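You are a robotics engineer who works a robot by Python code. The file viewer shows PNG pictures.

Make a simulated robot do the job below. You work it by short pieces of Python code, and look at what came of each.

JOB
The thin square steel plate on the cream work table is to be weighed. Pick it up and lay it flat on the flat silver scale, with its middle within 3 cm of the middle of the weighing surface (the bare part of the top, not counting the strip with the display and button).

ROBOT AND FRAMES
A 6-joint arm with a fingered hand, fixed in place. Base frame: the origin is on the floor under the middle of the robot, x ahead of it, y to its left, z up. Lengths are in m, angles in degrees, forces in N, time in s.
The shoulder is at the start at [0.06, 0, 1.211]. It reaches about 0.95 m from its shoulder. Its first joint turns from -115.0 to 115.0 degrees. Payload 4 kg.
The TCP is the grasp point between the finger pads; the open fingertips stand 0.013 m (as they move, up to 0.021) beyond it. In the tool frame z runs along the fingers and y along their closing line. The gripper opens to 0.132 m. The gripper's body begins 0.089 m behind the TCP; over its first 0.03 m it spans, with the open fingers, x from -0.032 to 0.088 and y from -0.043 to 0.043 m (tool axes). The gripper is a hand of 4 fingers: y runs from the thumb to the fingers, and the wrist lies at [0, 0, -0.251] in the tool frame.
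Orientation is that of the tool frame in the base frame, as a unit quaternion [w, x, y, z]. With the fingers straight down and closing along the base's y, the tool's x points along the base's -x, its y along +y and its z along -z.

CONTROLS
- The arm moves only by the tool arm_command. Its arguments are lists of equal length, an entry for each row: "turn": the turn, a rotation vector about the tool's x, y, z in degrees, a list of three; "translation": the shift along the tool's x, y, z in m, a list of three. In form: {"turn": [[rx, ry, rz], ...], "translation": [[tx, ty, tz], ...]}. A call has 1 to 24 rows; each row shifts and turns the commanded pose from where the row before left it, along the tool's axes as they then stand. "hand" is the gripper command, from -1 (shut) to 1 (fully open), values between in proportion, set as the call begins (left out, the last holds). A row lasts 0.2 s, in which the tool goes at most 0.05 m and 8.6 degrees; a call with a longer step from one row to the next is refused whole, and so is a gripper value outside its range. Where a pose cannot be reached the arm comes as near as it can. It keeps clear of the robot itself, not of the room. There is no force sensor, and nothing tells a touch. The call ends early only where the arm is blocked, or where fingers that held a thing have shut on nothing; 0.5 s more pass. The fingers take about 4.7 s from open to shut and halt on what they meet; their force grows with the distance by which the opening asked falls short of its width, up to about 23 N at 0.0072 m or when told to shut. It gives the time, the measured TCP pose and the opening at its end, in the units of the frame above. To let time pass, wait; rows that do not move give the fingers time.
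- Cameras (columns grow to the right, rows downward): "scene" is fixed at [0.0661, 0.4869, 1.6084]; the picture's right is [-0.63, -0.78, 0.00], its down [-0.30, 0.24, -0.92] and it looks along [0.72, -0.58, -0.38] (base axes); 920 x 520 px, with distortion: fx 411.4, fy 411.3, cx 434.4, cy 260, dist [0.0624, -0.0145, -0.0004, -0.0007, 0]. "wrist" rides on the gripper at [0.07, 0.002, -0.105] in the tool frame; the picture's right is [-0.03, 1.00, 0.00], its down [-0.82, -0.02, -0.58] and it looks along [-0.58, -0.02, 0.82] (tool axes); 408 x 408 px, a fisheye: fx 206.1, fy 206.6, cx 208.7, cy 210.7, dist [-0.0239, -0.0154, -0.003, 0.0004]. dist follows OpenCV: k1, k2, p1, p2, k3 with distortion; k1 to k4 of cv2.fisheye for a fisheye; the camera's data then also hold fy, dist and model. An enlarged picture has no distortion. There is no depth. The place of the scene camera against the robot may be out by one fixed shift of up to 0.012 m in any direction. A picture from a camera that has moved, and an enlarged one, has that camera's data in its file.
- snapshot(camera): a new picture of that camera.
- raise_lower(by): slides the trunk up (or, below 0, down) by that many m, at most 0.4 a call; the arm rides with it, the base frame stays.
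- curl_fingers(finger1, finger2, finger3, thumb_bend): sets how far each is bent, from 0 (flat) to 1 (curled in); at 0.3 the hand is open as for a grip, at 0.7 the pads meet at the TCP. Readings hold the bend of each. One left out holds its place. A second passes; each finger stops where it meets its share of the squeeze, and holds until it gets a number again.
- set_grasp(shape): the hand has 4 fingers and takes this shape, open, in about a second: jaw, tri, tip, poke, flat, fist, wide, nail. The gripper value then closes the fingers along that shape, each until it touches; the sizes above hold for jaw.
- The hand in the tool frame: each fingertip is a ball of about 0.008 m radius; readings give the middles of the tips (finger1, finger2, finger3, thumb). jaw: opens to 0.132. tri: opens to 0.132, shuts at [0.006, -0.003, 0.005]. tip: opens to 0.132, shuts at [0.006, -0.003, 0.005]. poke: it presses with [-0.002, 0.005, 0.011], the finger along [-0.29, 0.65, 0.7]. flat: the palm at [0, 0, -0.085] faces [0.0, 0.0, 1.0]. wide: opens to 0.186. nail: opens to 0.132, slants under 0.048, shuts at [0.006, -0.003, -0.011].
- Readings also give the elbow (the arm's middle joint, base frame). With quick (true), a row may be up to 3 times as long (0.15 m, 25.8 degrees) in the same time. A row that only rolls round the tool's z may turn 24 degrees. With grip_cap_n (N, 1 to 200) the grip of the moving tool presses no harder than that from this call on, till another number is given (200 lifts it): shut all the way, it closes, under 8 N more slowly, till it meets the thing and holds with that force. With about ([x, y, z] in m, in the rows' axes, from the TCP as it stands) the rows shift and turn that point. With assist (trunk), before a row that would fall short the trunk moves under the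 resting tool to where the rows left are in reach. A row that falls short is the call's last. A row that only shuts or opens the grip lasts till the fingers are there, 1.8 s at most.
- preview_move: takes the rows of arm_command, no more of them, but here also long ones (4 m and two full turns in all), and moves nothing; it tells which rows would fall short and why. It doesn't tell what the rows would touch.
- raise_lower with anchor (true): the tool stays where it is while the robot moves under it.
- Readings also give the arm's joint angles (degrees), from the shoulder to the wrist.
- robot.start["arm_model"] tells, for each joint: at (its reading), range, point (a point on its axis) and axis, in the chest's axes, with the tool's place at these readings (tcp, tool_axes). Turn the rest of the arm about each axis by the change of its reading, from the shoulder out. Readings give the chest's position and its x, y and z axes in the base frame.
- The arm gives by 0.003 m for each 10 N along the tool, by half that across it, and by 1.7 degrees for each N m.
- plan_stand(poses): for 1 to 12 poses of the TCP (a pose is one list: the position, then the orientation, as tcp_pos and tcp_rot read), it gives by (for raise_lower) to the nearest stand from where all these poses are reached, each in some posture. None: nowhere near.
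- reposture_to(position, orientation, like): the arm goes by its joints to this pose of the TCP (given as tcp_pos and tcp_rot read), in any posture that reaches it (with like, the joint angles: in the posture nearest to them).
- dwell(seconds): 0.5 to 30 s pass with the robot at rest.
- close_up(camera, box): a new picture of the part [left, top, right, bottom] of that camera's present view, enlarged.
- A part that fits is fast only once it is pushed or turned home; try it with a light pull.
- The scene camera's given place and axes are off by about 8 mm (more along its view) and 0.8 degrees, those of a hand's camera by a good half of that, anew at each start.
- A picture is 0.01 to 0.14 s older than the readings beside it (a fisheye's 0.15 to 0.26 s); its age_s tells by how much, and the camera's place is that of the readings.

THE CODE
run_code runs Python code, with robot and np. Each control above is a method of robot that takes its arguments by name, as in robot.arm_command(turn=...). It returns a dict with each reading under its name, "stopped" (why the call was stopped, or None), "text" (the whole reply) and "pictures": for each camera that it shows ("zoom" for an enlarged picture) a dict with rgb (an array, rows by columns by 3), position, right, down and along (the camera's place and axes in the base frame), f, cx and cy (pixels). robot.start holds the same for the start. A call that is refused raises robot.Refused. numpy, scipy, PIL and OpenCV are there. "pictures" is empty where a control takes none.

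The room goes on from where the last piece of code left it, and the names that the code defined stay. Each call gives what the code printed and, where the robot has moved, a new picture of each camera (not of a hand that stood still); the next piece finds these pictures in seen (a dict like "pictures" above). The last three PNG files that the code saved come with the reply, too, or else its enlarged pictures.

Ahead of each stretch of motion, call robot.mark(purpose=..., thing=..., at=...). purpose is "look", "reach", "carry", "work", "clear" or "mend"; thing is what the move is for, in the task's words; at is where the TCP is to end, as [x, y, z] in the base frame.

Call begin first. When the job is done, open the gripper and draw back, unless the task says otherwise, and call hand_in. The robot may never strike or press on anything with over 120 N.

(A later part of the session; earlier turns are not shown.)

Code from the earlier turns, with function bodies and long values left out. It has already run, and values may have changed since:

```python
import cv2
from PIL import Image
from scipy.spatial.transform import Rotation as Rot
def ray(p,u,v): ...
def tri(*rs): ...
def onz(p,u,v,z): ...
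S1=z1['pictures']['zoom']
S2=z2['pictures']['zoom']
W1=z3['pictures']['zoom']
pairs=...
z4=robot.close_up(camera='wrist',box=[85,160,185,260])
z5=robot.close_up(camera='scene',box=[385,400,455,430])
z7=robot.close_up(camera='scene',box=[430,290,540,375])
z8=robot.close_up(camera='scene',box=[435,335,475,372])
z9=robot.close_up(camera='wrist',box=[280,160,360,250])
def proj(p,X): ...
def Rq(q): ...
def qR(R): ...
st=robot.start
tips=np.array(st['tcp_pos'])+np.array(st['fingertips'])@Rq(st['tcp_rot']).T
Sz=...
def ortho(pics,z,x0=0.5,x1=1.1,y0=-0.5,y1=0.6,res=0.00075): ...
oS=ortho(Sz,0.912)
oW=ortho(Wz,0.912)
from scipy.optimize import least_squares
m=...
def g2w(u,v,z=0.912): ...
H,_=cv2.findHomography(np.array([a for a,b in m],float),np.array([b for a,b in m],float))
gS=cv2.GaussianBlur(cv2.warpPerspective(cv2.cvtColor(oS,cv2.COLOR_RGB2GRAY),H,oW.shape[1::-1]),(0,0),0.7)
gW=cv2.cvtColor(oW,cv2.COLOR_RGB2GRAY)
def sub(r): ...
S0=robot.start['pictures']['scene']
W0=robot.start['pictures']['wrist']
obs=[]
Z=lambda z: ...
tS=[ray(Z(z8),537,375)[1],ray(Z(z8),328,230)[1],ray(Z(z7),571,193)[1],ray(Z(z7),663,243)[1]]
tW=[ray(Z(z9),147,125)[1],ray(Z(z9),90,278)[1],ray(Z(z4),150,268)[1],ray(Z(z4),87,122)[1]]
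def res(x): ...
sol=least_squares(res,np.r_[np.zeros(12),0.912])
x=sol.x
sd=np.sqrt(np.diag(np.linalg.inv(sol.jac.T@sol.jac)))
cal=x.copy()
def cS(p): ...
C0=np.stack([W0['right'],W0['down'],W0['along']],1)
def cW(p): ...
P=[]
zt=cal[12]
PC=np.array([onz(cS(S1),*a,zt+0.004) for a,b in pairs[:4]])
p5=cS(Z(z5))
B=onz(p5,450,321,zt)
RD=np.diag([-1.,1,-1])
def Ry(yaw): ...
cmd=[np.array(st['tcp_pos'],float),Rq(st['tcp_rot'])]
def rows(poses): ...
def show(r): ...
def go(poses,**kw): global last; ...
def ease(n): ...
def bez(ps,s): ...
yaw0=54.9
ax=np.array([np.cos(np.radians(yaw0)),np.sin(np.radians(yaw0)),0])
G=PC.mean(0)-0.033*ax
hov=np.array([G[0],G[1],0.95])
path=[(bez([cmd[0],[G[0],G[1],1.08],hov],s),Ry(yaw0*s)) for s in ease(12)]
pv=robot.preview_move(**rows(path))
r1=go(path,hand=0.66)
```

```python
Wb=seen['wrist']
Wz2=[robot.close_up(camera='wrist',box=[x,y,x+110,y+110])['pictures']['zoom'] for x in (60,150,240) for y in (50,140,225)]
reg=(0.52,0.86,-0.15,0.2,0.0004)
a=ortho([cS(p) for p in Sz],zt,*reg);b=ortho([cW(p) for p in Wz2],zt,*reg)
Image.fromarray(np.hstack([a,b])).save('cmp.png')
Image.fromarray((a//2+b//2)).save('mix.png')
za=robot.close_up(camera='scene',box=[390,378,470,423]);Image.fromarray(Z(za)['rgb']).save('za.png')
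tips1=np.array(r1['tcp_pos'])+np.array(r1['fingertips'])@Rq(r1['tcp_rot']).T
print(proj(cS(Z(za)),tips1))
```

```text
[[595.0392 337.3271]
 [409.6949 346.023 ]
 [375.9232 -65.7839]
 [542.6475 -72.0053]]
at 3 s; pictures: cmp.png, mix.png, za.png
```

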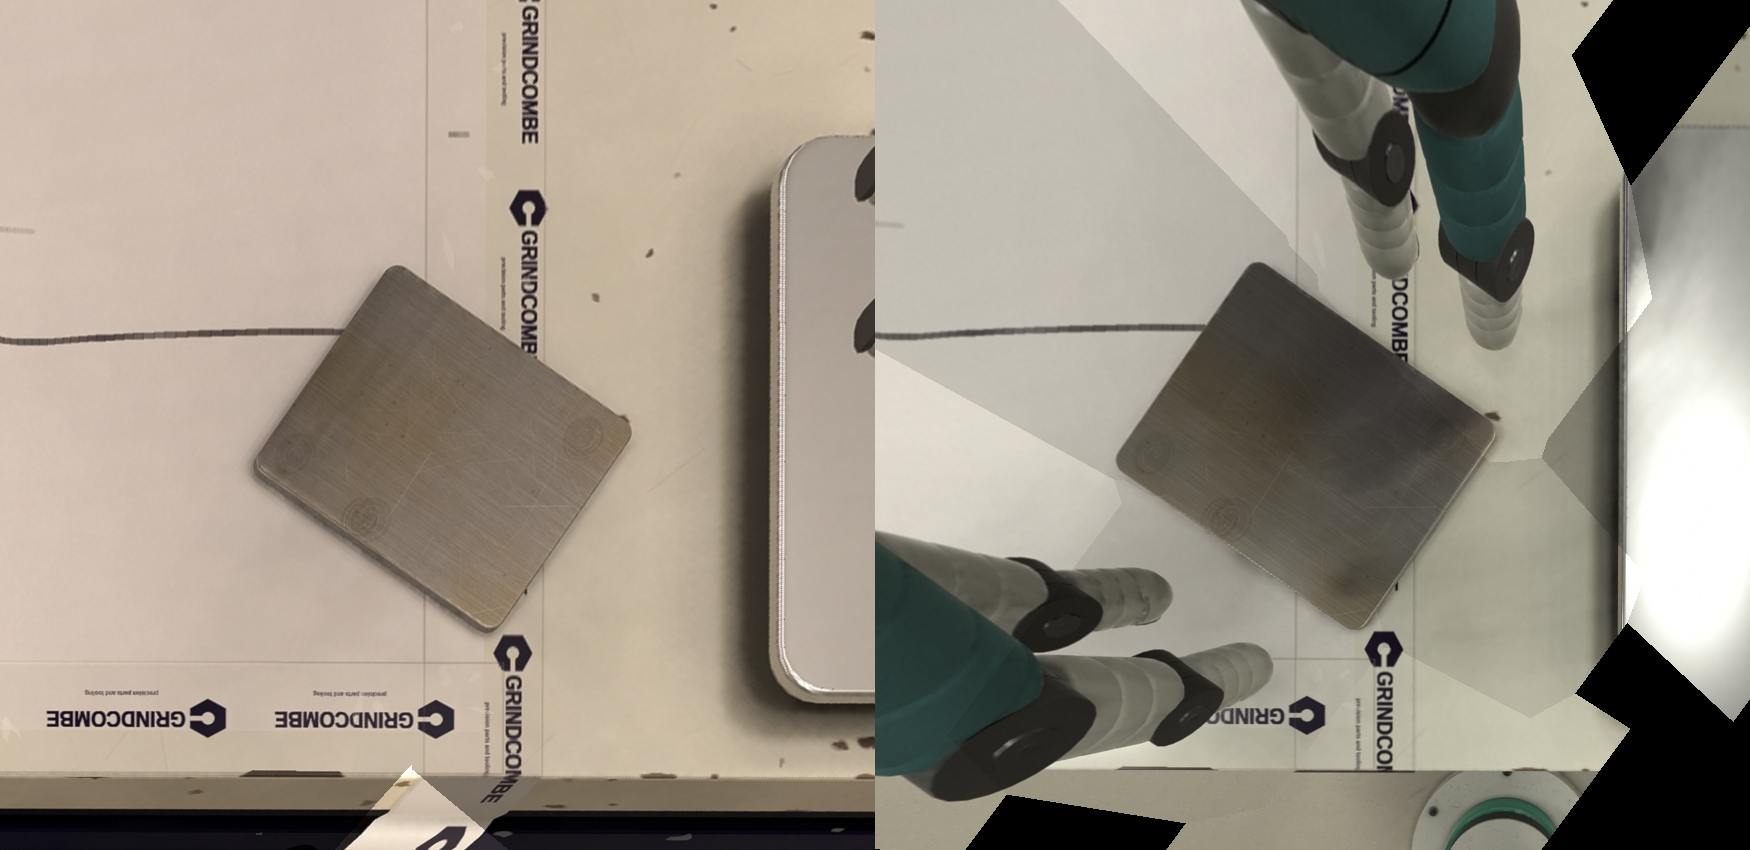

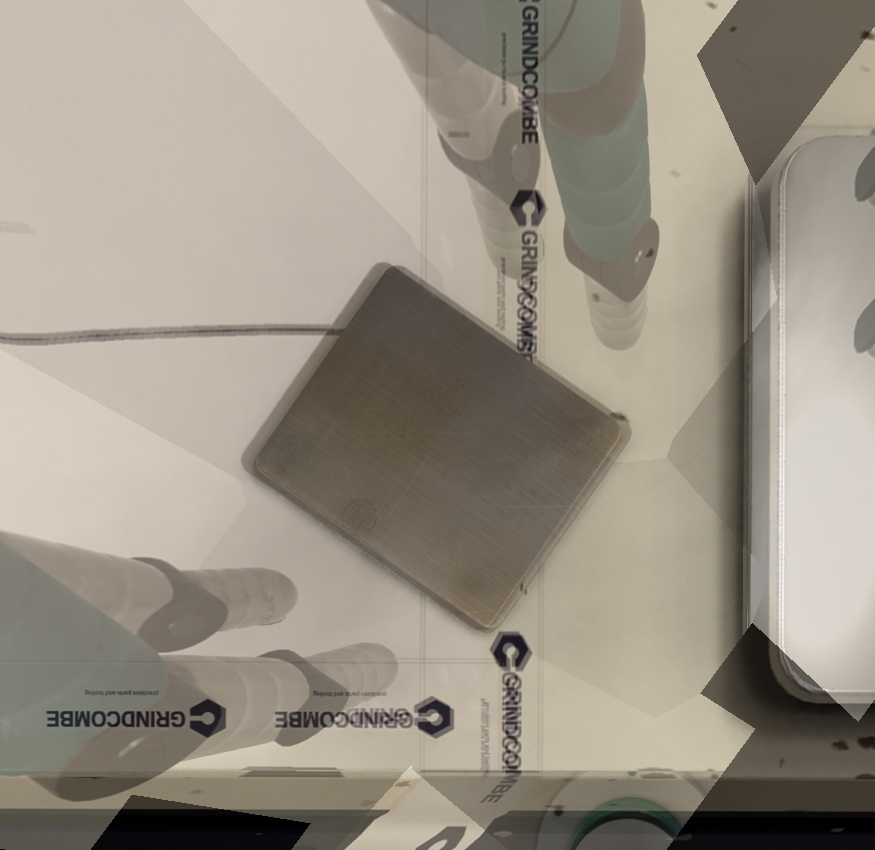

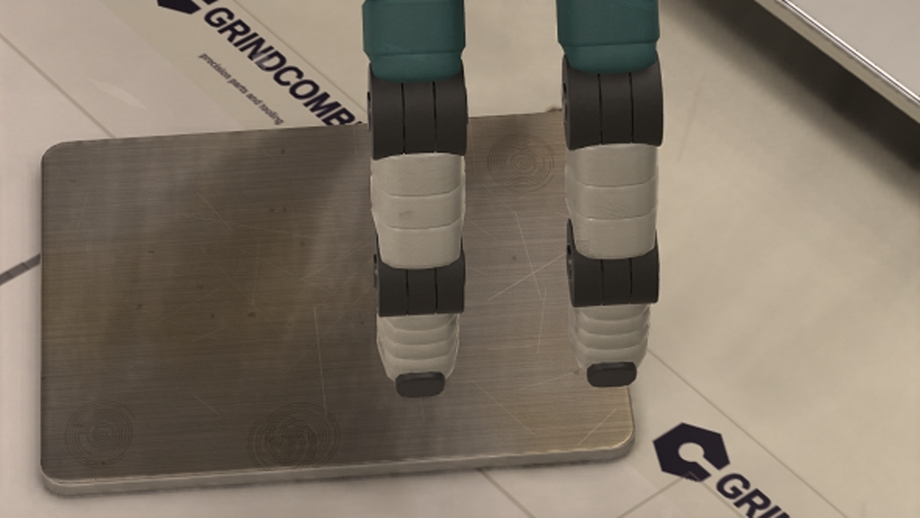

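```python
ga=cv2.cvtColor(a,cv2.COLOR_RGB2GRAY);gb=cv2.cvtColor(b,cv2.COLOR_RGB2GRAY)
def g3(u,v,z): return np.array([0.86-v*0.0004,0.2-u*0.0004,z])
RSc=Rot.from_rotvec(cal[3:6]).as_matrix()
Cb=np.stack([Wb['right'],Wb['down'],Wb['along']],1);Tb=Cb@C0.T
RWb=Tb@Rot.from_rotvec(cal[9:12]).as_matrix()@Tb.T
obs2=[]
for u,v in [(513,656),(436,718),(512,710),(385,719),(529,310),(714,18),(677,174),(25,231),(510,750),(425,662),(503,300)]:
    if v<26: continue
    r=cv2.matchTemplate(gb[v-24:v+25,u-24:u+25],ga[v-14:v+15,u-14:u+15],cv2.TM_CCOEFF_NORMED);xx,yy,mx=sub(r)
    print(u,v,round(xx-10,1),round(yy-10,1),round(mx,2))
    if mx>0.7:
        dS=RSc.T@(g3(u,v,zt)-cS(S0)['position']);dW=RWb.T@(g3(u+xx-10,v+yy-10,zt)-cW(Wb)['position'])
        obs2.append((dS/np.linalg.norm(dS),dW/np.linalg.norm(dW)))
tz=[];ims=[]
for t in tips1:
    u,v=proj(cW(Wb),t)[0];p=Z(robot.close_up(camera='wrist',box=[int(u-30),int(v-30),int(u+30),int(v+30)]));tz.append(p)
    q=cW(p);im=p['rgb'].copy();d=t-q['position'];d/=np.linalg.norm(d);e1=np.cross(d,[0,0,1]);e1/=np.linalg.norm(e1);e2=np.cross(d,e1)
    for th in np.linspace(0,6.283,60):
        uu,vv=proj(q,t+0.008*(np.cos(th)*e1+np.sin(th)*e2))[0];cv2.circle(im,(int(round(uu)),int(round(vv))),1,(255,0,0),-1)
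    print(proj(q,t));ims.append(im)
Image.fromarray(np.hstack(ims)).save('tips.png')
```

```text
513 656 -3.9 -4.0 0.99
436 718 -4.0 -4.0 1.0
512 710 -3.9 -4.3 0.97
385 719 -3.9 -4.1 0.99
529 310 -4.3 -3.2 0.97
677 174 -3.7 -2.7 0.96
25 231 -6.4 -5.9 0.96
510 750 -3.8 -4.5 0.96
425 662 -3.8 -3.9 0.91
503 300 -4.3 -3.4 0.96
[[185.3956 219.3752]]
[[187.0741 201.9142]]
[[226.9015 196.582 ]]
[[234.9808 224.1452]]
at 3 s; pictures: tips.png
```

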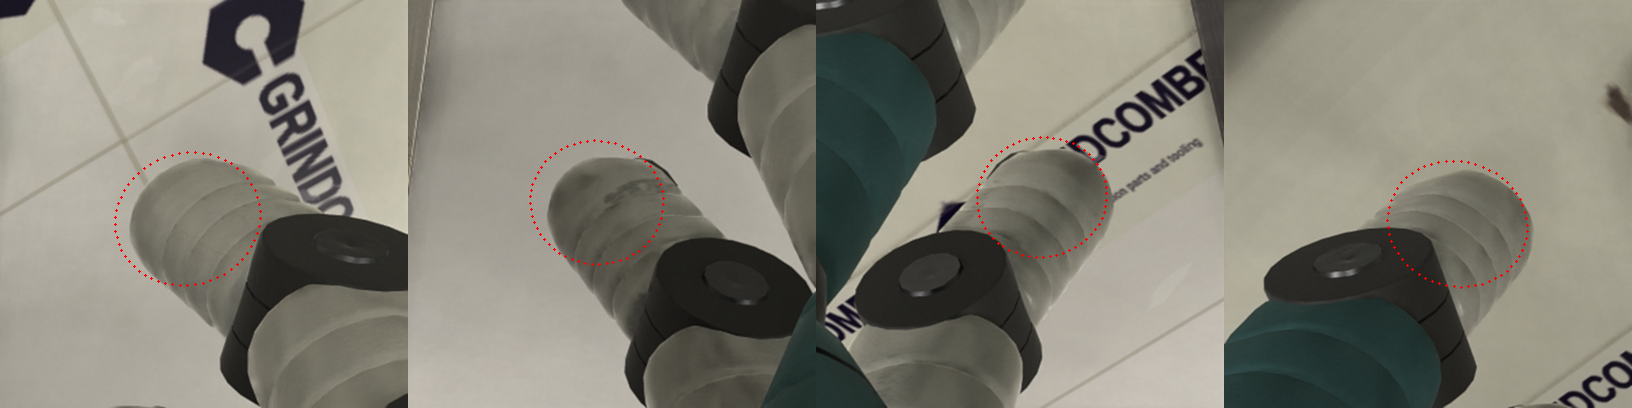

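```python
tW2=[ray(p,*uv)[1] for p,uv in zip(tz,[(199,228),(205,217),(225,209),(233,234)])]
tS2=[ray(Z(za),610,341)[1],ray(Z(za),418,350)[1]]
def res2(x):
    r=list(res(x[:13]))
    RS=Rot.from_rotvec(x[3:6]).as_matrix();RW=Rot.from_rotvec(x[16:19]).as_matrix()@Tb@Rot.from_rotvec(x[9:12]).as_matrix()@Tb.T
    pS=S0['position']+x[:3];pW=Wb['position']+Tb@x[6:9]+x[13:16];z=x[12]
    for a,b in obs2:
        a=RS@a;b=RW@b
        r+=list(((pS+a*(z-pS[2])/a[2])-(pW+b*(z-pW[2])/b[2]))[:2]/0.0002)
    for t,b in zip(tips1,tW2): r+=list(np.cross(t+x[13:16]-pW,RW@b)/0.0008)
    for t,a in zip(tips1,tS2): r+=list(np.cross(t+x[13:16]-pS,RS@a)/0.001)
    r+=list(x[13:16]/0.0006)+list(x[16:19]/np.radians(0.15))
    return np.array(r)
sol=least_squares(res2,np.r_[cal,np.zeros(6)]);x=sol.x
sd=np.sqrt(np.diag(np.linalg.inv(sol.jac.T@sol.jac)))
print(x[:3],np.degrees(x[3:6]),x[6:9],np.degrees(x[9:12]),x[12],x[13:16],np.degrees(x[16:]));print(sd);print(np.round(sol.fun,1))
cal=x[:13].copy();zt=cal[12]
PC=np.array([onz(cS(S1),*a_,zt+0.0037) for a_,b_ in pairs[:4]]);print(PC,PC.mean(0))
# plate in a frame turned by yaw0, from the wrist views
def orthoF(pics,c,yaw,z,half=0.09,res=0.0002):
    e1=np.array([np.cos(np.radians(yaw)),np.sin(np.radians(yaw)),0]);e2=np.cross([0,0,1],e1)
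    s=np.arange(half,-half,-res);B,A=np.meshgrid(s,s)
    G=np.array([c[0],c[1],z])+A.reshape(-1,1)*e1+B.reshape(-1,1)*e2
    out=np.zeros(A.shape+(3,),np.uint8);best=np.zeros(A.shape)
    for p in pics:
        uv=proj(p,G).reshape(A.shape+(2,)).astype(np.float32);h,w=p['rgb'].shape[:2]
        sc=np.minimum(np.minimum(uv[...,0],w-1-uv[...,0]),np.minimum(uv[...,1],h-1-uv[...,1]))
        im=cv2.remap(p['rgb'],uv[...,0],uv[...,1],cv2.INTER_CUBIC);m=sc>best;out[m]=im[m];best=np.maximum(best,sc)
    return out
c0=PC.mean(0)
A_=orthoF([cS(S1)],c0,yaw0,zt+0.0037);B_=orthoF([cW(p) for p in Wz2],c0,yaw0,zt+0.0037)
for im in(A_,B_): cv2.rectangle(im,(450-248,450-295),(450+248,450+295),(255,0,0),1)
Image.fromarray(np.hstack([A_,B_])).save('cmp.png')
```

```text
[-0.007   0.0038 -0.0038] [ 0.3326  0.3717 -0.5332] [-0.0061 -0.0013  0.0039] [0.2389 0.1573 0.4177] 0.8996001485604496 [-0.001  -0.0007 -0.    ] [-0.2423  0.0449  0.0157]
[0.0017 0.0016 0.0012 0.0007 0.0008 0.0029 0.0004 0.0005 0.0005 0.0007
 0.0008 0.0028 0.0008 0.0005 0.0005 0.0005 0.0012 0.0014 0.0008]
[ 0.3  0.2  0.4 -0.   0.3 -0.1  0.1 -0.1  0.4 -0.3  0.3  0.   0.3  0.5
 -0.3 -0.6 -1.  -0.3 -0.4 -0.1  0.8  0.3 -0.5 -0.1  0.  -0.1  0.5  0.7
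  0.   0.3  0.4  0.3 -0.4 -0.2 -0.2 -0.2 -0.6 -0.2  1.2  0.7  0.2  1.
 -0.8 -0.5  0.2 -0.1  0.2  0.3 -0.1 -0.8 -0.1 -0.7  0.3 -0.2  0.5  0.7
 -0.   0.6  0.2  0.6 -0.5  0.2 -0.   0.1 -0.7  0.4 -0.4  0.6  0.6 -0.9
 -1.5 -0.3  1.   0.7  0.4  1.2 -0.1 -0.1  0.1 -0.4 -0.4 -0.  -0.  -0.1
  0.6 -0.7 -0.   1.  -0.   0.1 -0.6  0.2  0.1  0.2  0.3 -0.6  0.4  0.6
  0.4  1.6  0.8  0.9  0.4 -1.2 -0.1  0.1 -1.2 -0.   0.2  1.5 -0.9  0.9
  1.1  0.1 -1.6 -1.1 -0.  -1.6  0.3  0.1]
[[ 0.7537  0.0458  0.9033]
 [ 0.6862 -0.0512  0.9033]
 [ 0.6037  0.0055  0.9033]
 [ 0.6721  0.1024  0.9033]] [0.6789 0.0256 0.9033]
at 3 s; pictures: cmp.png
```

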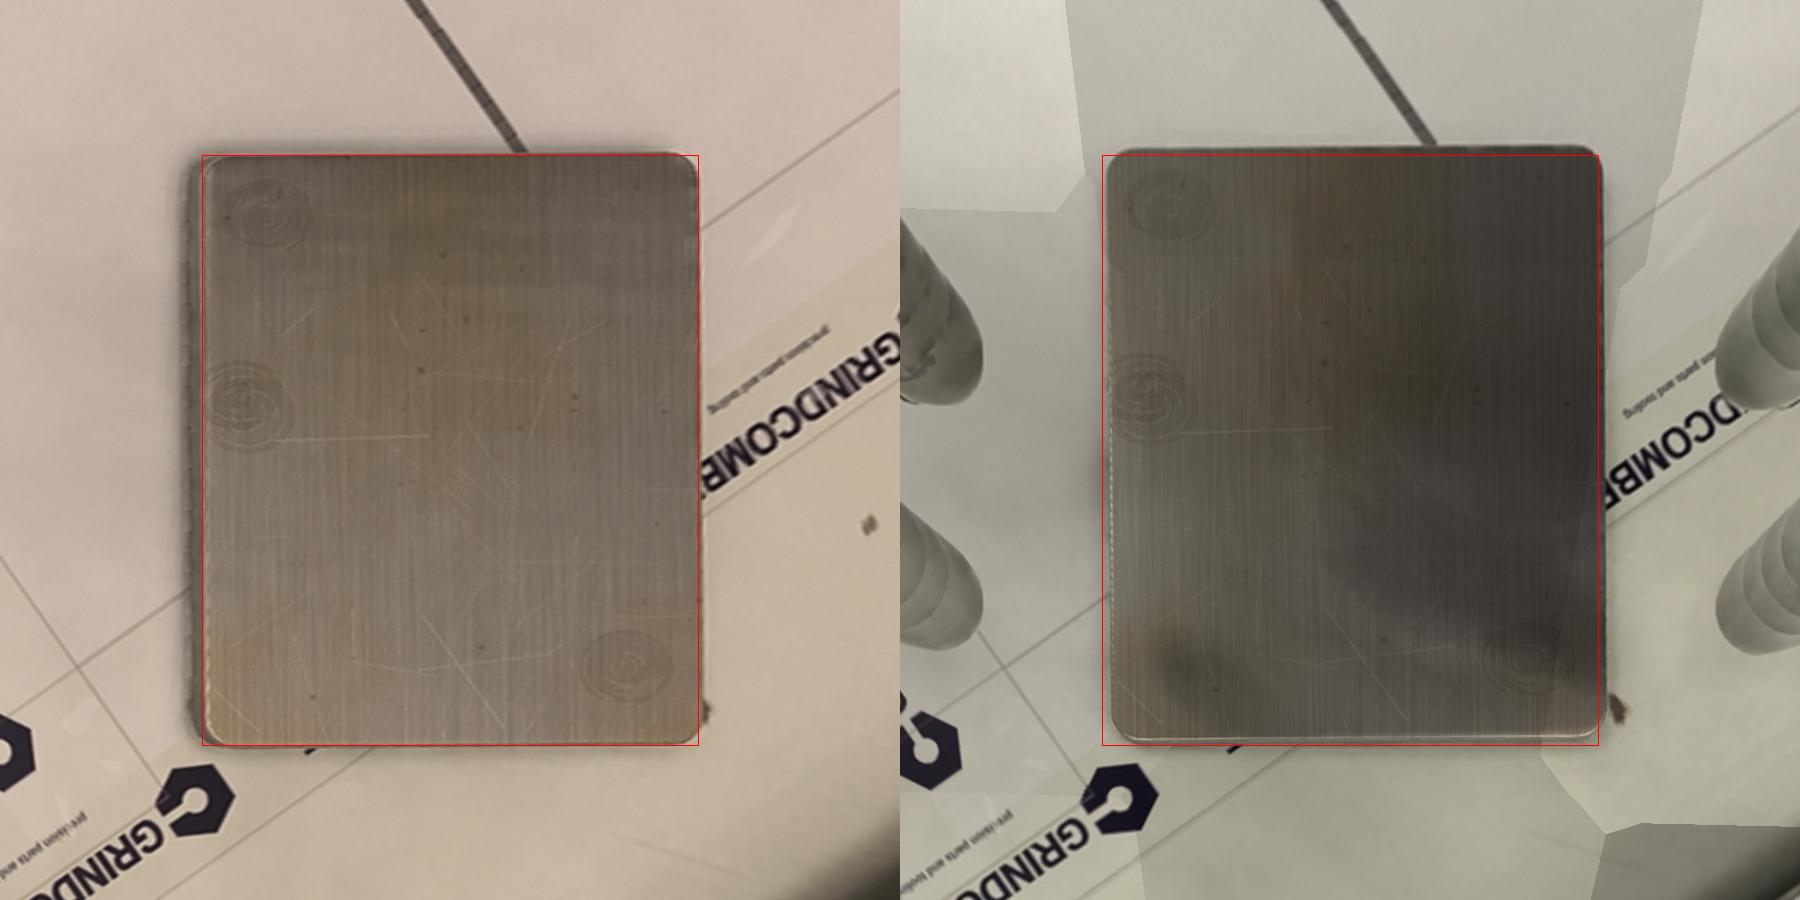

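```python
yaw0=55.2;ax=np.array([np.cos(np.radians(yaw0)),np.sin(np.radians(yaw0)),0])
G=c0-0.034*ax;G[2]=0.9127
robot.mark(purpose='reach',thing='thin square steel plate',at=[float(v) for v in G])
p0=cmd[0].copy()
r2=go([(bez([p0,[G[0],G[1],0.93],G],s),Ry(yaw0)) for s in ease(5)])
def look(name='v'):
    r=last;tp=np.array(r['tcp_pos'])+np.array(r['fingertips'])@Rq(r['tcp_rot']).T
    u,v=proj(cS(S0),tp.mean(0))[0]
    p=Z(robot.close_up(camera='scene',box=[int(u-55),int(v-35),int(u+55),int(v+27)]));Image.fromarray(p['rgb']).save(name+'_s.png')
    w=Z(robot.close_up(camera='wrist',box=[100,110,320,330]));Image.fromarray(w['rgb']).resize((816,816),Image.BICUBIC).save(name+'_w.png')
    return p,w
look()
```

```text
stopped None t 4.2 tcp [0.6609, -0.0013, 0.915] cmd [ 0.6595 -0.0023  0.9127] rot err [ 0.256   0.0046 -0.0723] w 0.1068
[[0.0179, 0.0617, 0.0049], [-0.0178, 0.061, 0.0053], [-0.0176, -0.0622, 0.0048], [0.0186, -0.063, 0.0058]]
[[ 0.6     0.0193  0.9102]
 [ 0.621   0.0482  0.9099]
 [ 0.722  -0.0224  0.9101]
 [ 0.702  -0.0526  0.909 ]]
at 4 s; pictures: scene, wrist, v_s.png, v_w.png
```

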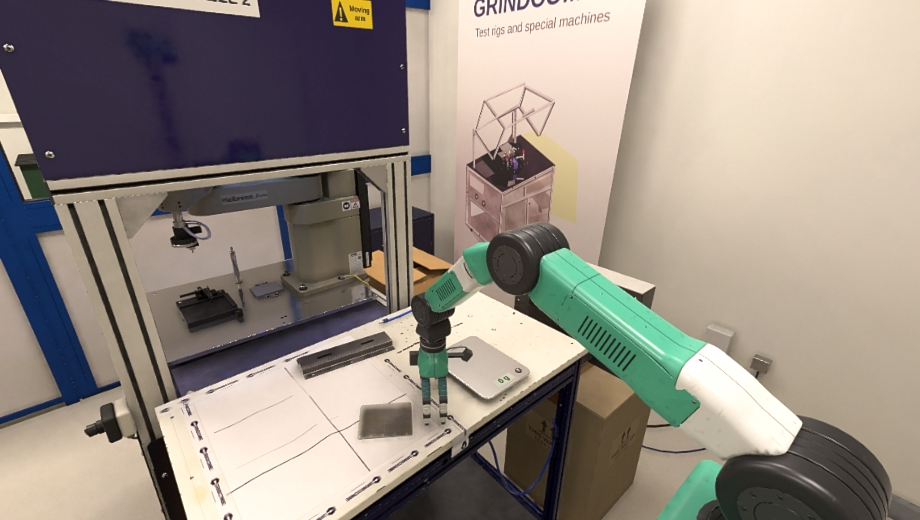

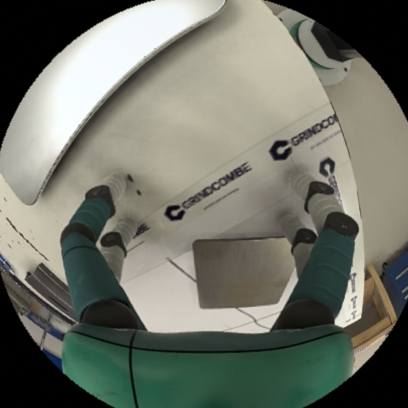

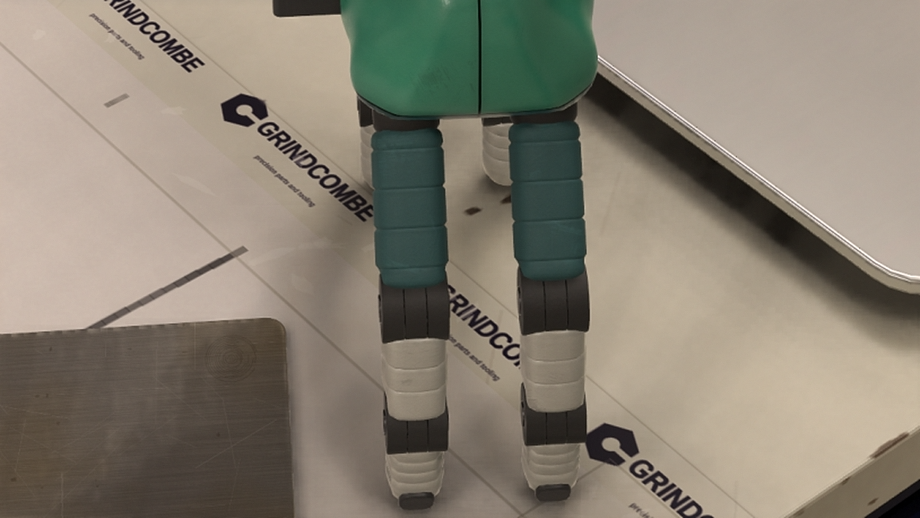

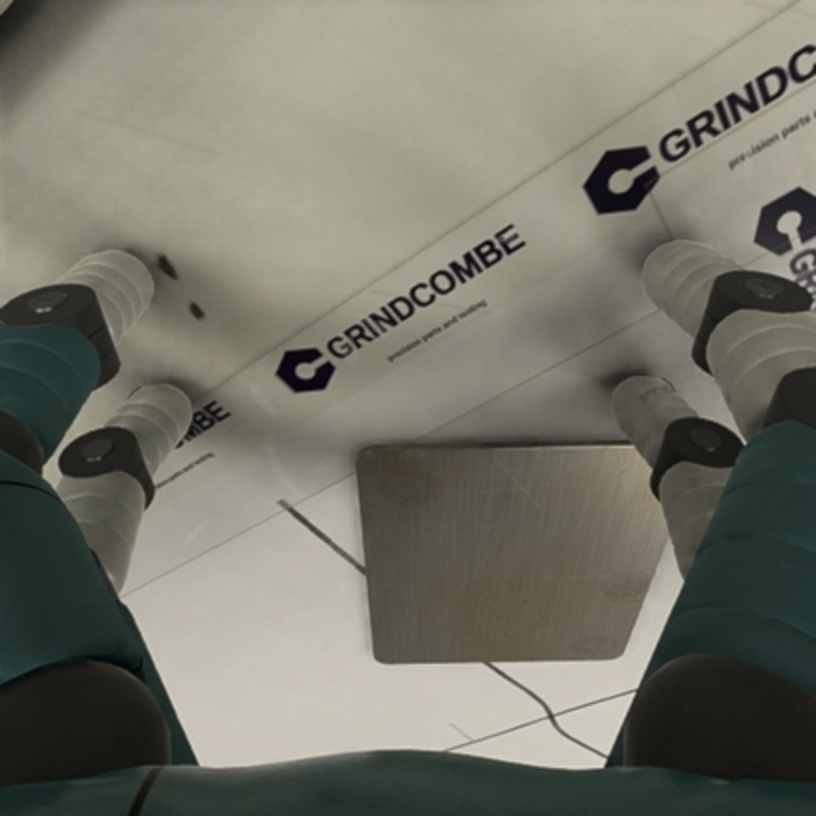

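```python
s1=robot.snapshot(camera='wrist');print(s1['text']);print(s1['pictures']['wrist']['position'],seen['wrist']['position'],Wb['position'])
Sn=Z(robot.close_up(camera='scene',box=[335,390,445,452]))
Wz3=[Z(robot.close_up(camera='wrist',box=[x,y,x+110,y+110])) for x in (120,190,260) for y in (130,215)]
Sn2=Z(robot.close_up(camera='scene',box=[335,390,445,452]))
print(np.abs(Sn['rgb'].astype(float)-Sn2['rgb']).mean())
Image.fromarray(Sn2['rgb']).save('v_s.png')
cc=np.array([onz(cS(S0),*uv,zt+0.0037) for uv in[(361,405),(411,402),(412,435),(357,439)]]);c1=cc.mean(0);print(cc,c1)
A_=orthoF([cS(Sn2)],c1,yaw0,zt+0.0037);B_=orthoF([cW(p) for p in Wz3],c1,yaw0,zt+0.0037)
for im in(A_,B_): cv2.rectangle(im,(450-248,450-295),(450+248,450+295),(255,0,0),1)
Image.fromarray(np.hstack([A_,B_])).save('cmp.png')
```

```text
taken
[ 0.6188 -0.0577  1.0177] [ 0.6188 -0.0577  1.0177] [ 0.6167 -0.0573  1.0555]
0.8232989200380505
[[0.7614 0.1333 0.9033]
 [0.6931 0.037  0.9033]
 [0.6118 0.0947 0.9033]
 [0.679  0.1909 0.9033]] [0.6863 0.114  0.9033]
at 4 s; pictures: v_s.png, cmp.png
```

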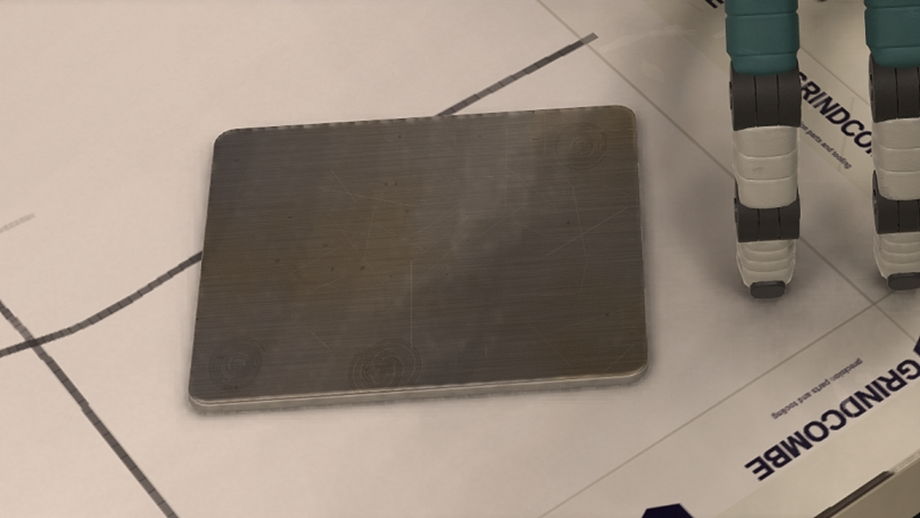

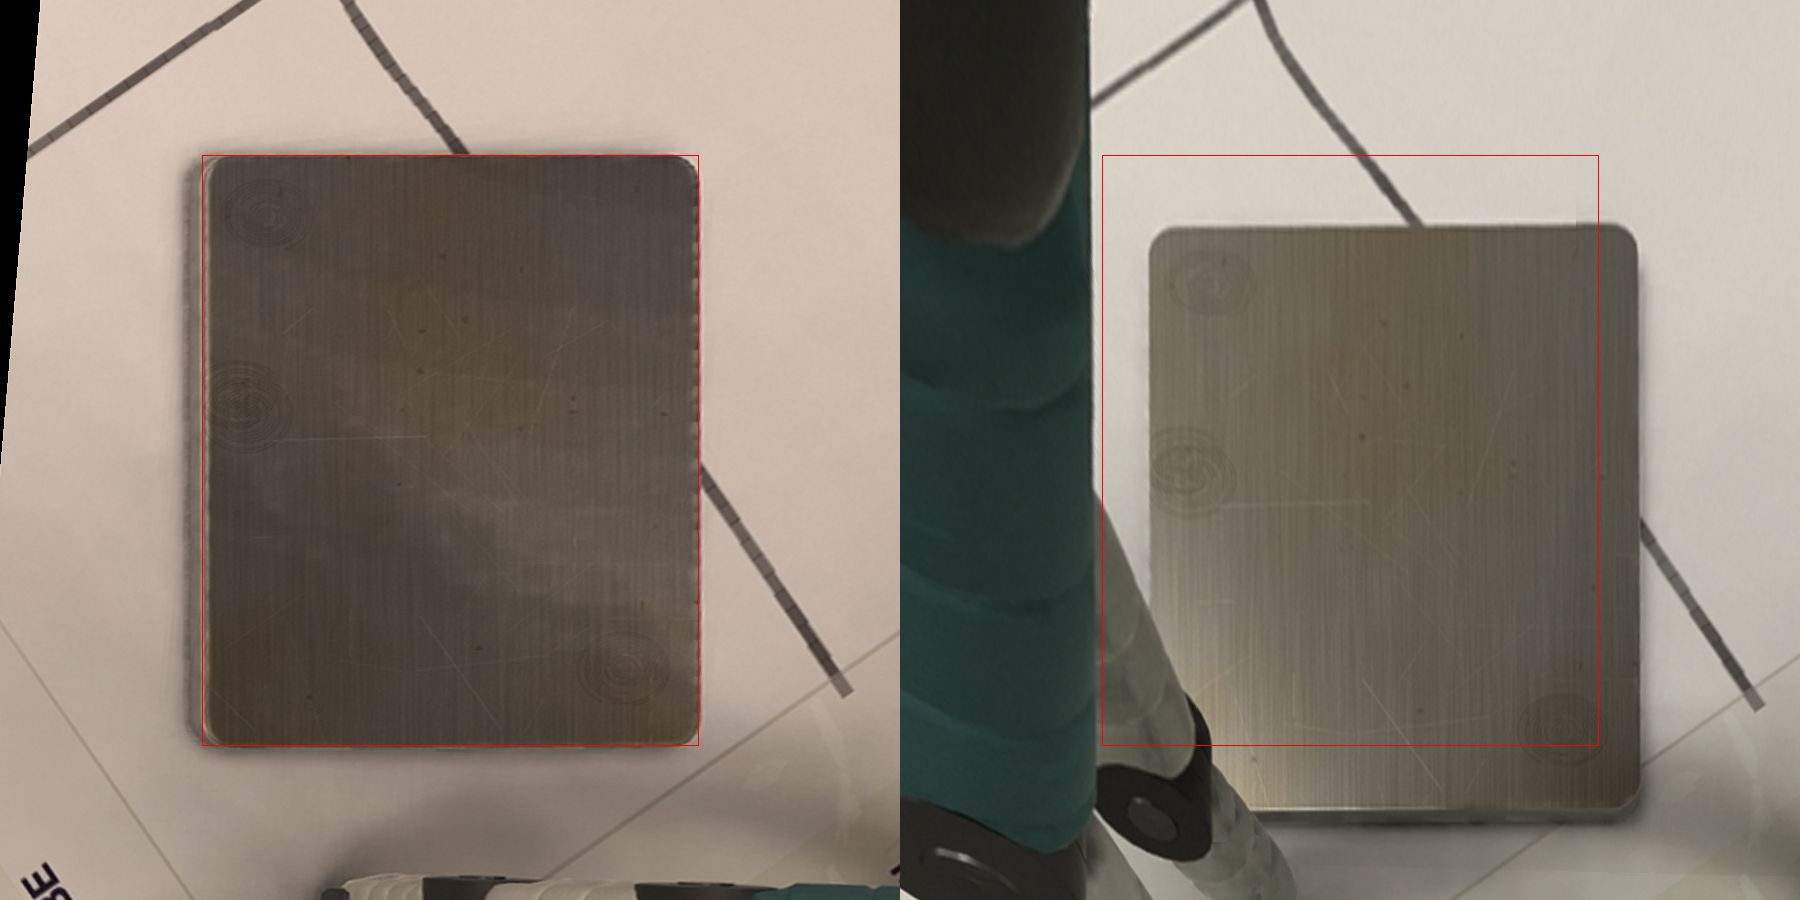

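```python
last=robot.dwell(seconds=1.0);show(last)
Sn2=Z(robot.close_up(camera='scene',box=[335,390,445,452]))
Wz3=[Z(robot.close_up(camera='wrist',box=[x,y,x+110,y+110])) for x in (120,190,260) for y in (130,215)]
A_=orthoF([cS(Sn2)],c1,yaw0,zt+0.0037);B_=orthoF([cW(p) for p in Wz3],c1,yaw0,zt+0.0037)
for im in(A_,B_): cv2.rectangle(im,(450-248,450-295),(450+248,450+295),(255,0,0),1)
Image.fromarray(np.hstack([A_,B_])).save('cmp.png')
zb=Z(robot.close_up(camera='scene',box=[412,405,458,431]));Image.fromarray(zb['rgb']).save('zb.png')
```

```text
stopped None t 5.3 tcp [0.6608, -0.0013, 0.9151] cmd [ 0.6595 -0.0023  0.9127] rot err [ 0.1546 -0.0484 -0.0723] w 0.1068
[[0.0179, 0.0617, 0.0049], [-0.0178, 0.061, 0.0053], [-0.0176, -0.0622, 0.0048], [0.0186, -0.063, 0.0058]]
[[ 0.5999  0.0193  0.9102]
 [ 0.6209  0.0482  0.9099]
 [ 0.7219 -0.0224  0.9103]
 [ 0.7019 -0.0526  0.9092]]
at 5 s; pictures: scene, wrist, cmp.png, zb.png
```

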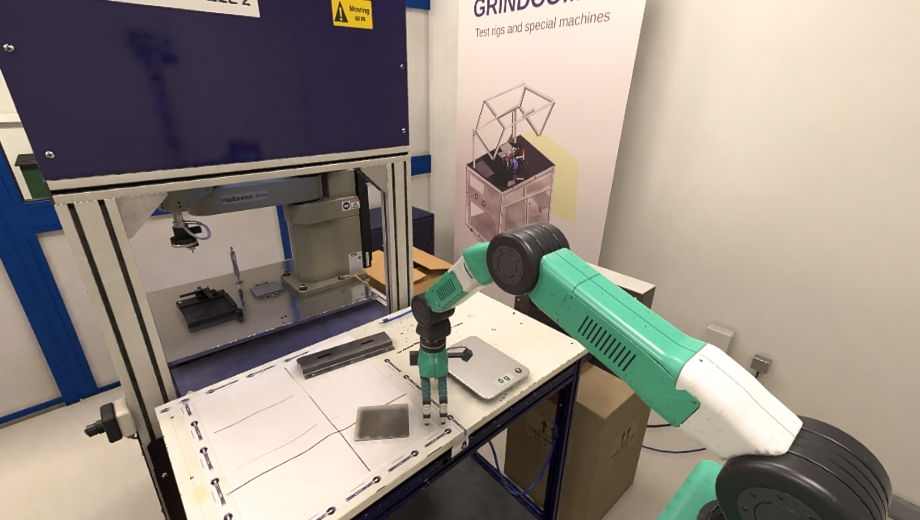

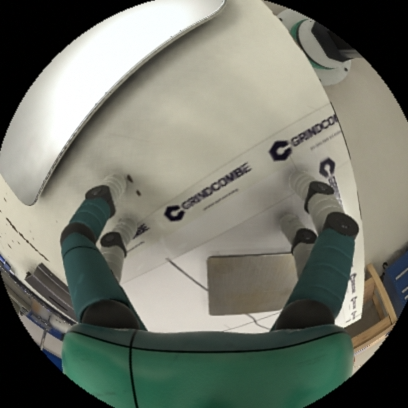

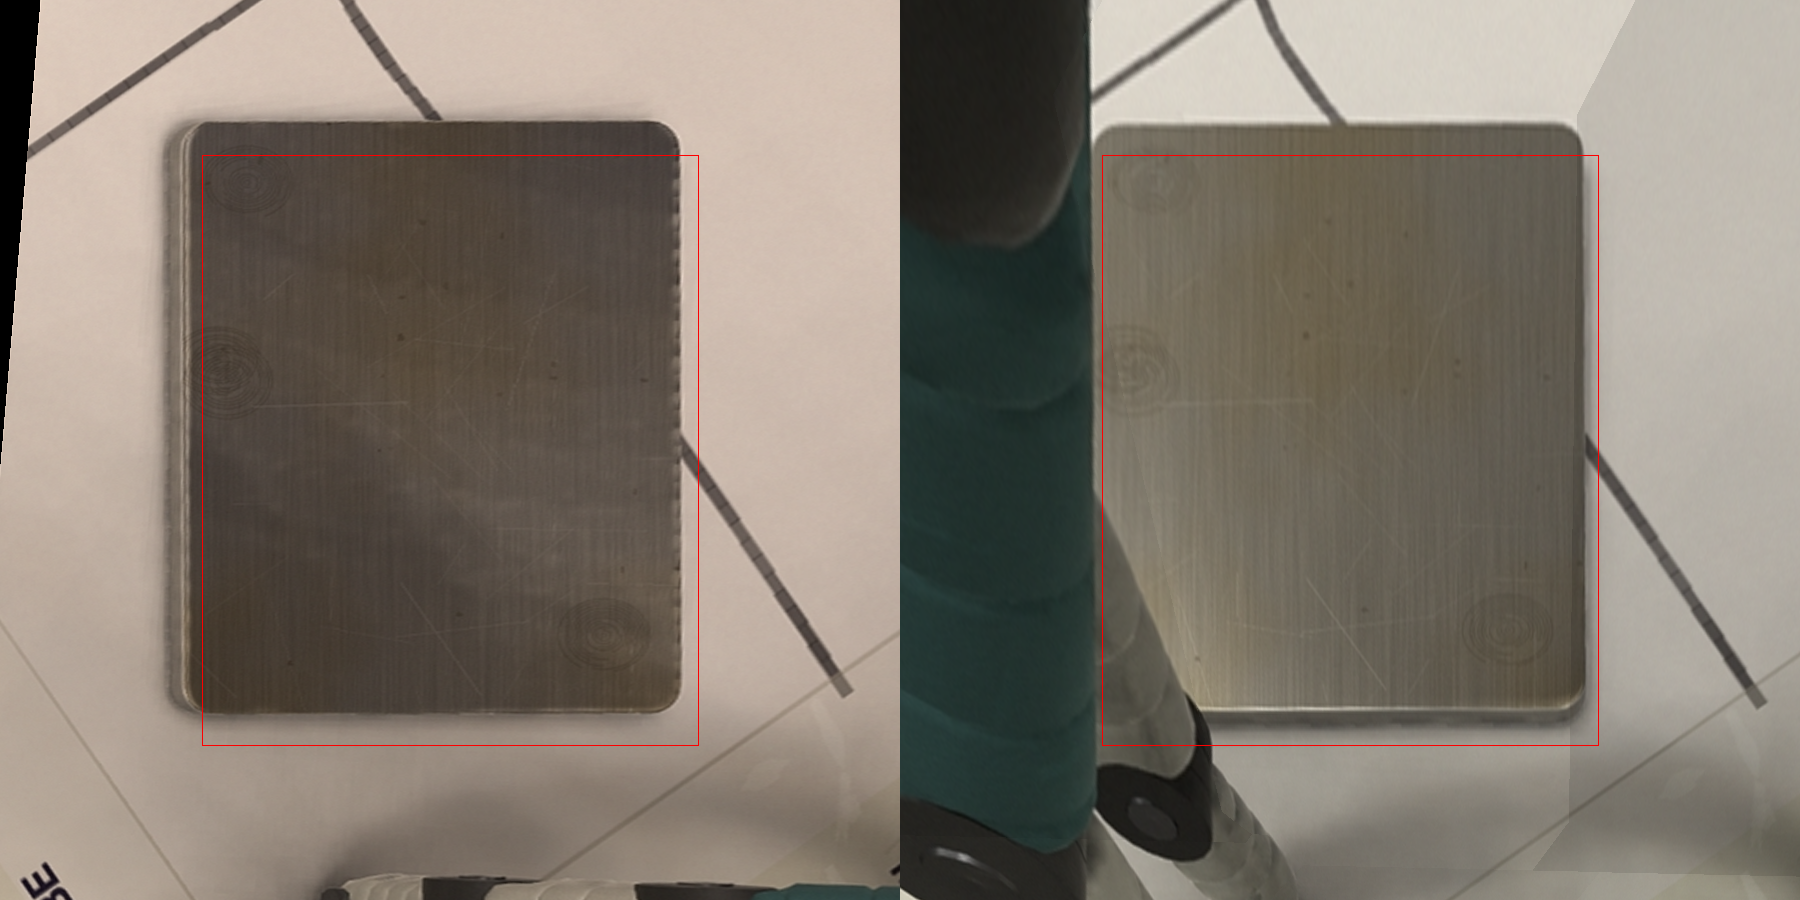

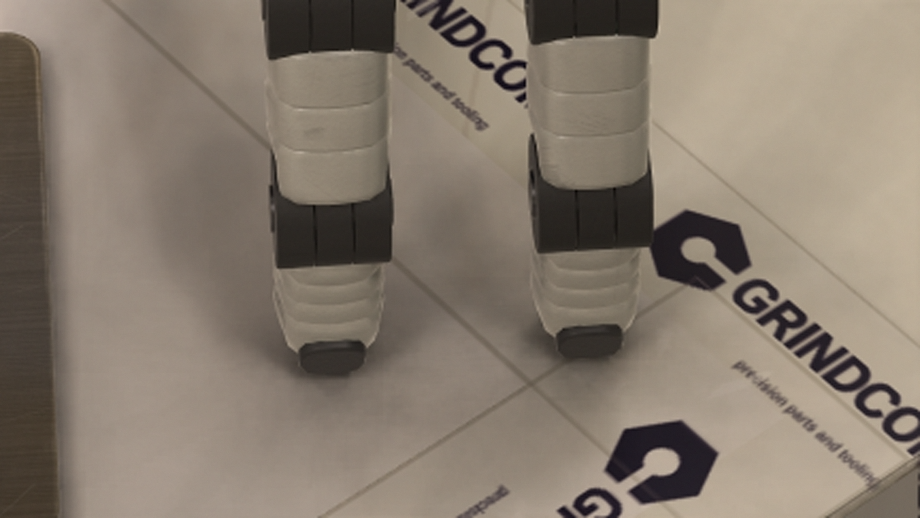

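```python
lf=np.cross([0,0,1],ax)
c2=c1+33*0.0002*ax+18*0.0002*lf;print(c2)
REG=(0.52,0.86,-0.15,0.3,0.0004)
ref=ortho([cS(p) for p in Sz],zt,*REG);gref=cv2.cvtColor(ref,cv2.COLOR_RGB2GRAY)
def g4(u,v): return np.array([0.86-v*0.0004,0.3-u*0.0004,zt])
mask=np.zeros(gref.shape,np.uint8);mask[30:760,30:960]=255
cv2.fillPoly(mask,[np.array([[(0.3-p[1])/0.0004,(0.86-p[0])/0.0004] for p in c0+(PC-c0)*1.2]).astype(np.int32)],0)
fp=cv2.goodFeaturesToTrack(gref,150,0.003,14,mask=mask)[:,0].astype(int)
def locate():
    Ws=[cW(Z(robot.close_up(camera='wrist',box=[x,y,x+110,y+110]))) for x in (60,150,240) for y in (50,140,225)]
    g=cv2.cvtColor(ortho(Ws,zt,*REG),cv2.COLOR_RGB2GRAY);o=Ws[0]['position'];L=[]
    for u,v in fp:
        r=cv2.matchTemplate(g[v-26:v+27,u-26:u+27],gref[v-12:v+13,u-12:u+13],cv2.TM_CCOEFF_NORMED);xx,yy,mx=sub(r)
        if mx>0.88: L.append((g4(u,v),g4(u+xx-14,v+yy-14)-o))
    def f(x):
        R=Rot.from_rotvec(x[3:]).as_matrix();p=o+x[:3];r=[]
        for X,d in L:
            d=R@d;r+=list((p+d*(zt-p[2])/d[2]-X)[:2]/0.0002)
        return np.r_[r,x[:3]/0.003,x[3:]/0.005]
    s=least_squares(f,np.zeros(6),loss='soft_l1')
    print(len(L),'cam',o,'shift',s.x[:3],'rot',np.degrees(s.x[3:]),'med res',np.median(np.abs(s.fun)))
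    R=Rot.from_rotvec(s.x[3:]).as_matrix()
    for q in Ws:
        q['position']=q['position']+s.x[:3]
        for k in('right','down','along'):q[k]=R@q[k]
    q=Ws[0];w0=cW(W0)
    T=np.stack([q['right'],q['down'],q['along']],1)@np.stack([w0['right'],w0['down'],w0['along']],1).T
    print('tcp by camera',q['position']+T@(np.array(st['tcp_pos'])-w0['position']))
    return Ws
Ws=locate()
tp=np.array(last['tcp_pos'])+np.array(last['fingertips'])@Rq(last['tcp_rot']).T
print(proj(cS(zb),tp[:2]),zb['f'],proj(cS(Z(za)),tips1[:2]),Z(za)['f'])
```

```text
[0.6871 0.1214 0.9033]
46 cam [ 0.6164 -0.0635  1.0216] shift [-0.0017 -0.0016  0.0004] rot [ 0.0195 -0.0525 -0.1046] med res 0.3713233377919587
tcp by camera [ 0.6594 -0.0027  0.9139]
[[571.0235 271.6498]
 [322.0036 285.4136]] 6508.3 [[597.9253 332.6704]
 [412.9237 340.8807]] 4757.3
at 5 s; pictures: 077_zoom.png, 078_zoom.png, 079_zoom.png
```

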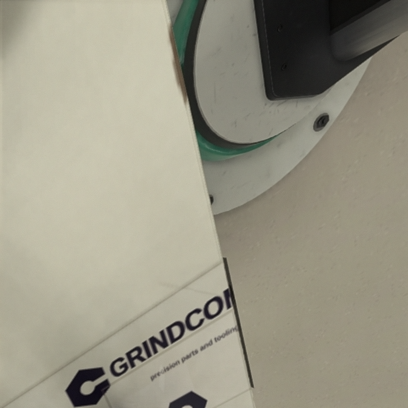

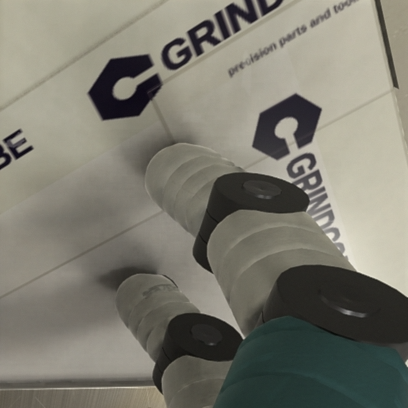

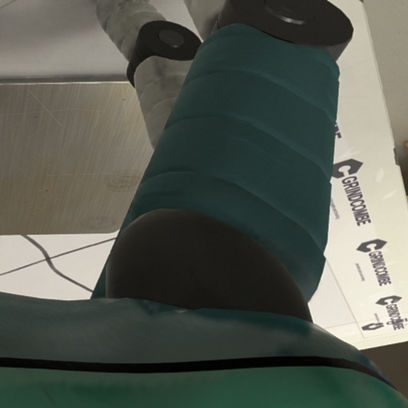

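```python
G=c2-0.034*ax+0.0005*lf;G[2]=0.9118
robot.mark(purpose='mend',thing='thin square steel plate',at=[float(v) for v in G])
p0=cmd[0].copy();up=np.array([0,0,1.])
r3=go([(bez([p0,p0+0.028*up,G+0.032*up,G+0.014*up,G],s),Ry(yaw0)) for s in ease(9)])
look();
```

```text
stopped None t 7.2 tcp [0.6685, 0.0954, 0.9133] cmd [0.6673 0.0938 0.9118] rot err [ 0.1547 -0.0485 -0.0193] w 0.1068
[[0.0179, 0.0617, 0.0049], [-0.0178, 0.061, 0.0053], [-0.0176, -0.0622, 0.0048], [0.0186, -0.063, 0.0058]]
[[0.6076 0.1159 0.9084]
 [0.6286 0.1449 0.9081]
 [0.7296 0.0743 0.9085]
 [0.7096 0.0442 0.9074]]
at 7 s; pictures: scene, wrist, v_s.png, v_w.png
```

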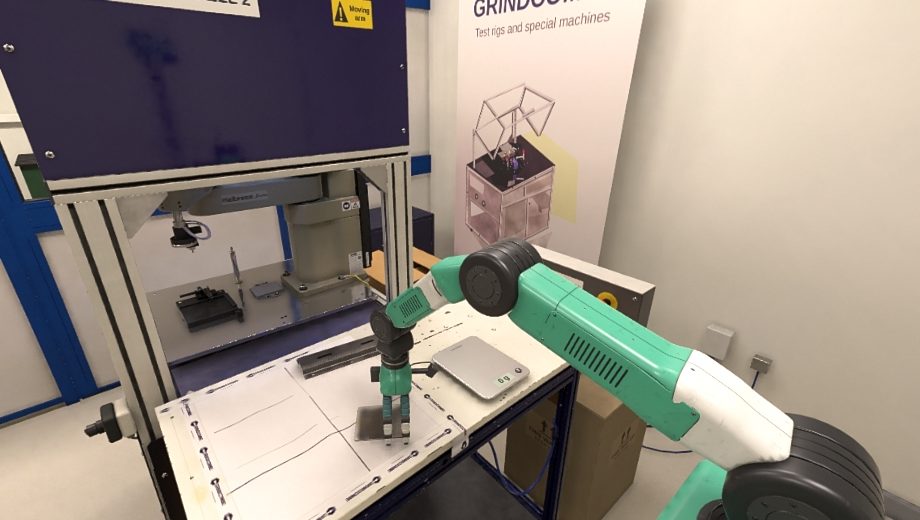

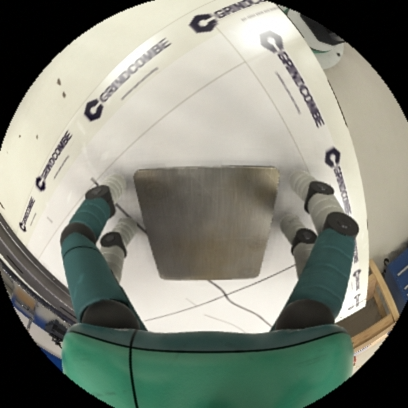

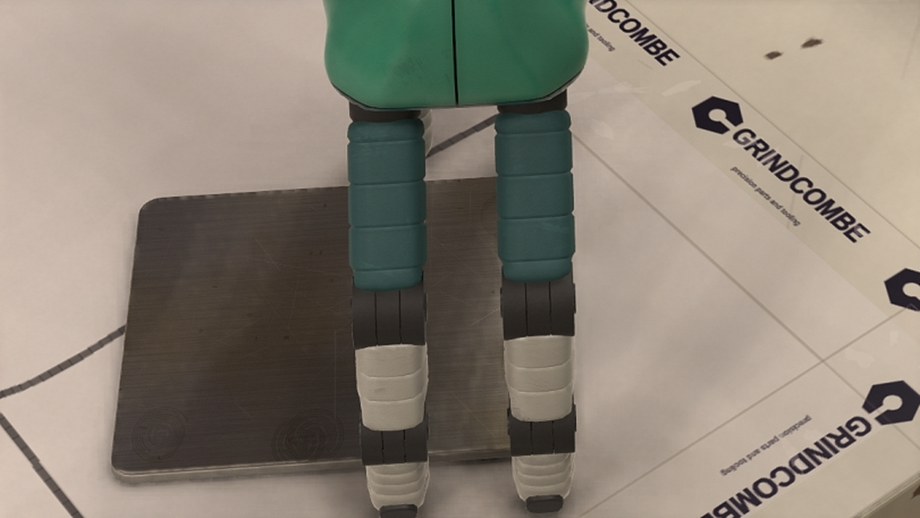

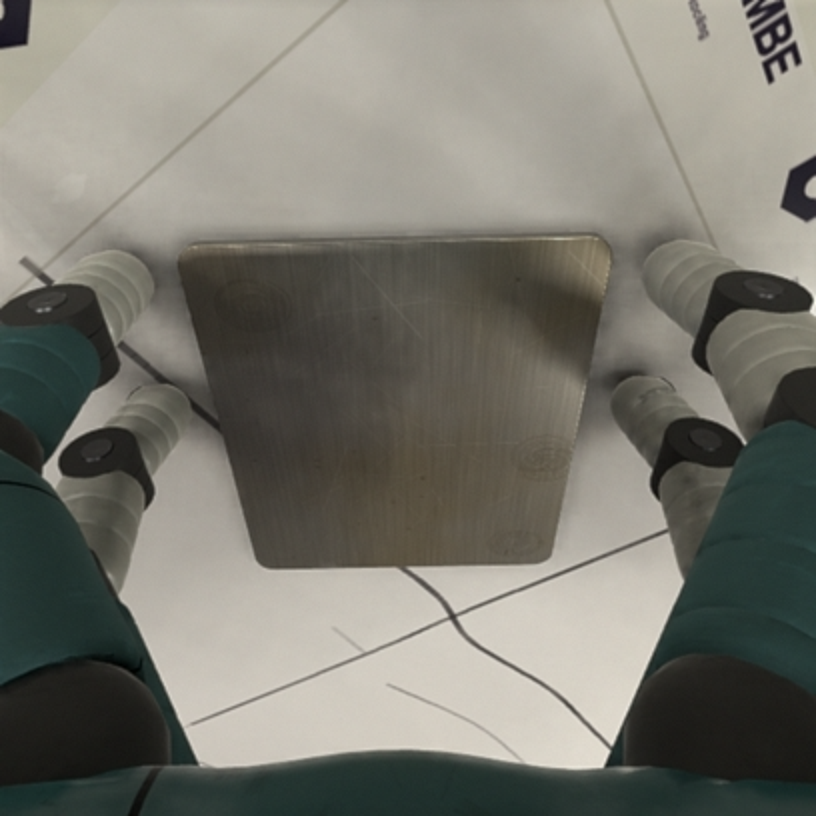

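```python
Ws=locate()
G[2]=0.9112
robot.mark(purpose='reach',thing='thin square steel plate',at=[float(v) for v in G])
r4=go([(G.copy(),Ry(yaw0))]*3,hand=0.3,grip_cap_n=9)
print(r4['text'])
Ws=locate()
def look(name='v'):
    r=last;tp=np.array(r['tcp_pos'])+np.array(r['fingertips'])@Rq(r['tcp_rot']).T
    u,v=proj(cS(S0),tp.mean(0))[0]
    p=Z(robot.close_up(camera='scene',box=[int(u-62),int(v-35),int(u+62),int(v+35)]));Image.fromarray(p['rgb']).save(name+'_s.png')
    w=Z(robot.close_up(camera='wrist',box=[100,110,320,330]));Image.fromarray(w['rgb']).resize((816,816),Image.BICUBIC).save(name+'_w.png')
    return p,w
v4=look()
```

```text
77 cam [0.6235 0.0335 1.0213] shift [-0.0007 -0.0026  0.0025] rot [-0.1462  0.1836 -0.0197] med res 0.353790642240448
tcp by camera [0.6674 0.0928 0.9154]
stopped None t 8.6 tcp [0.6687, 0.0957, 0.9155] cmd [0.6673 0.0938 0.9112] rot err [ 0.3623 -0.1984  0.0823] w 0.08
[[0.0183, 0.0471, 0.0062], [-0.018, 0.0467, 0.0055], [-0.0177, -0.0477, 0.0069], [0.0175, -0.046, 0.0063]]
[[0.6196 0.1075 0.9092]
 [0.6406 0.1371 0.9102]
 [0.718  0.0831 0.9087]
 [0.6966 0.0552 0.909 ]]
time: 8.6
tcp_pos: [0.6687, 0.0957, 0.9155]
tcp_rot: [0.003, -0.464, 0.886, 0.002]
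width: 0.08
shape: jaw
bend: [0.46, 0.46, 0.46, 0.46]
fingertips: [[0.0183, 0.0471, 0.0062], [-0.018, 0.0467, 0.0055], [-0.0177, -0.0477, 0.0069], [0.0175, -0.046, 0.0063]]
joint angles: [-8.8, 65.1, 0.0, 67.3, 0.5, 47.4, -136.7]
elbow: [0.424, 0.0552, 1.3402]
joints allow a turn about the tool's z of: [310.0, -30.0]
trunk travel left (down, up): [-0.918, 0.072]
chest position: [-0.0009, 0.0002, 1.2107]
chest axes: [[1.0, 0.0, 0.0009], [0.0, 1.0, 0.0], [-0.0009, 0.0, 1.0]]
91 cam [0.6249 0.034  1.0239] shift [-0.0017 -0.0026  0.0006] rot [ 0.0243 -0.0809  0.0106] med res 0.33922603560540554
tcp by camera [0.6682 0.0938 0.9164]
at 9 s; pictures: scene, wrist, v_s.png, v_w.png
```

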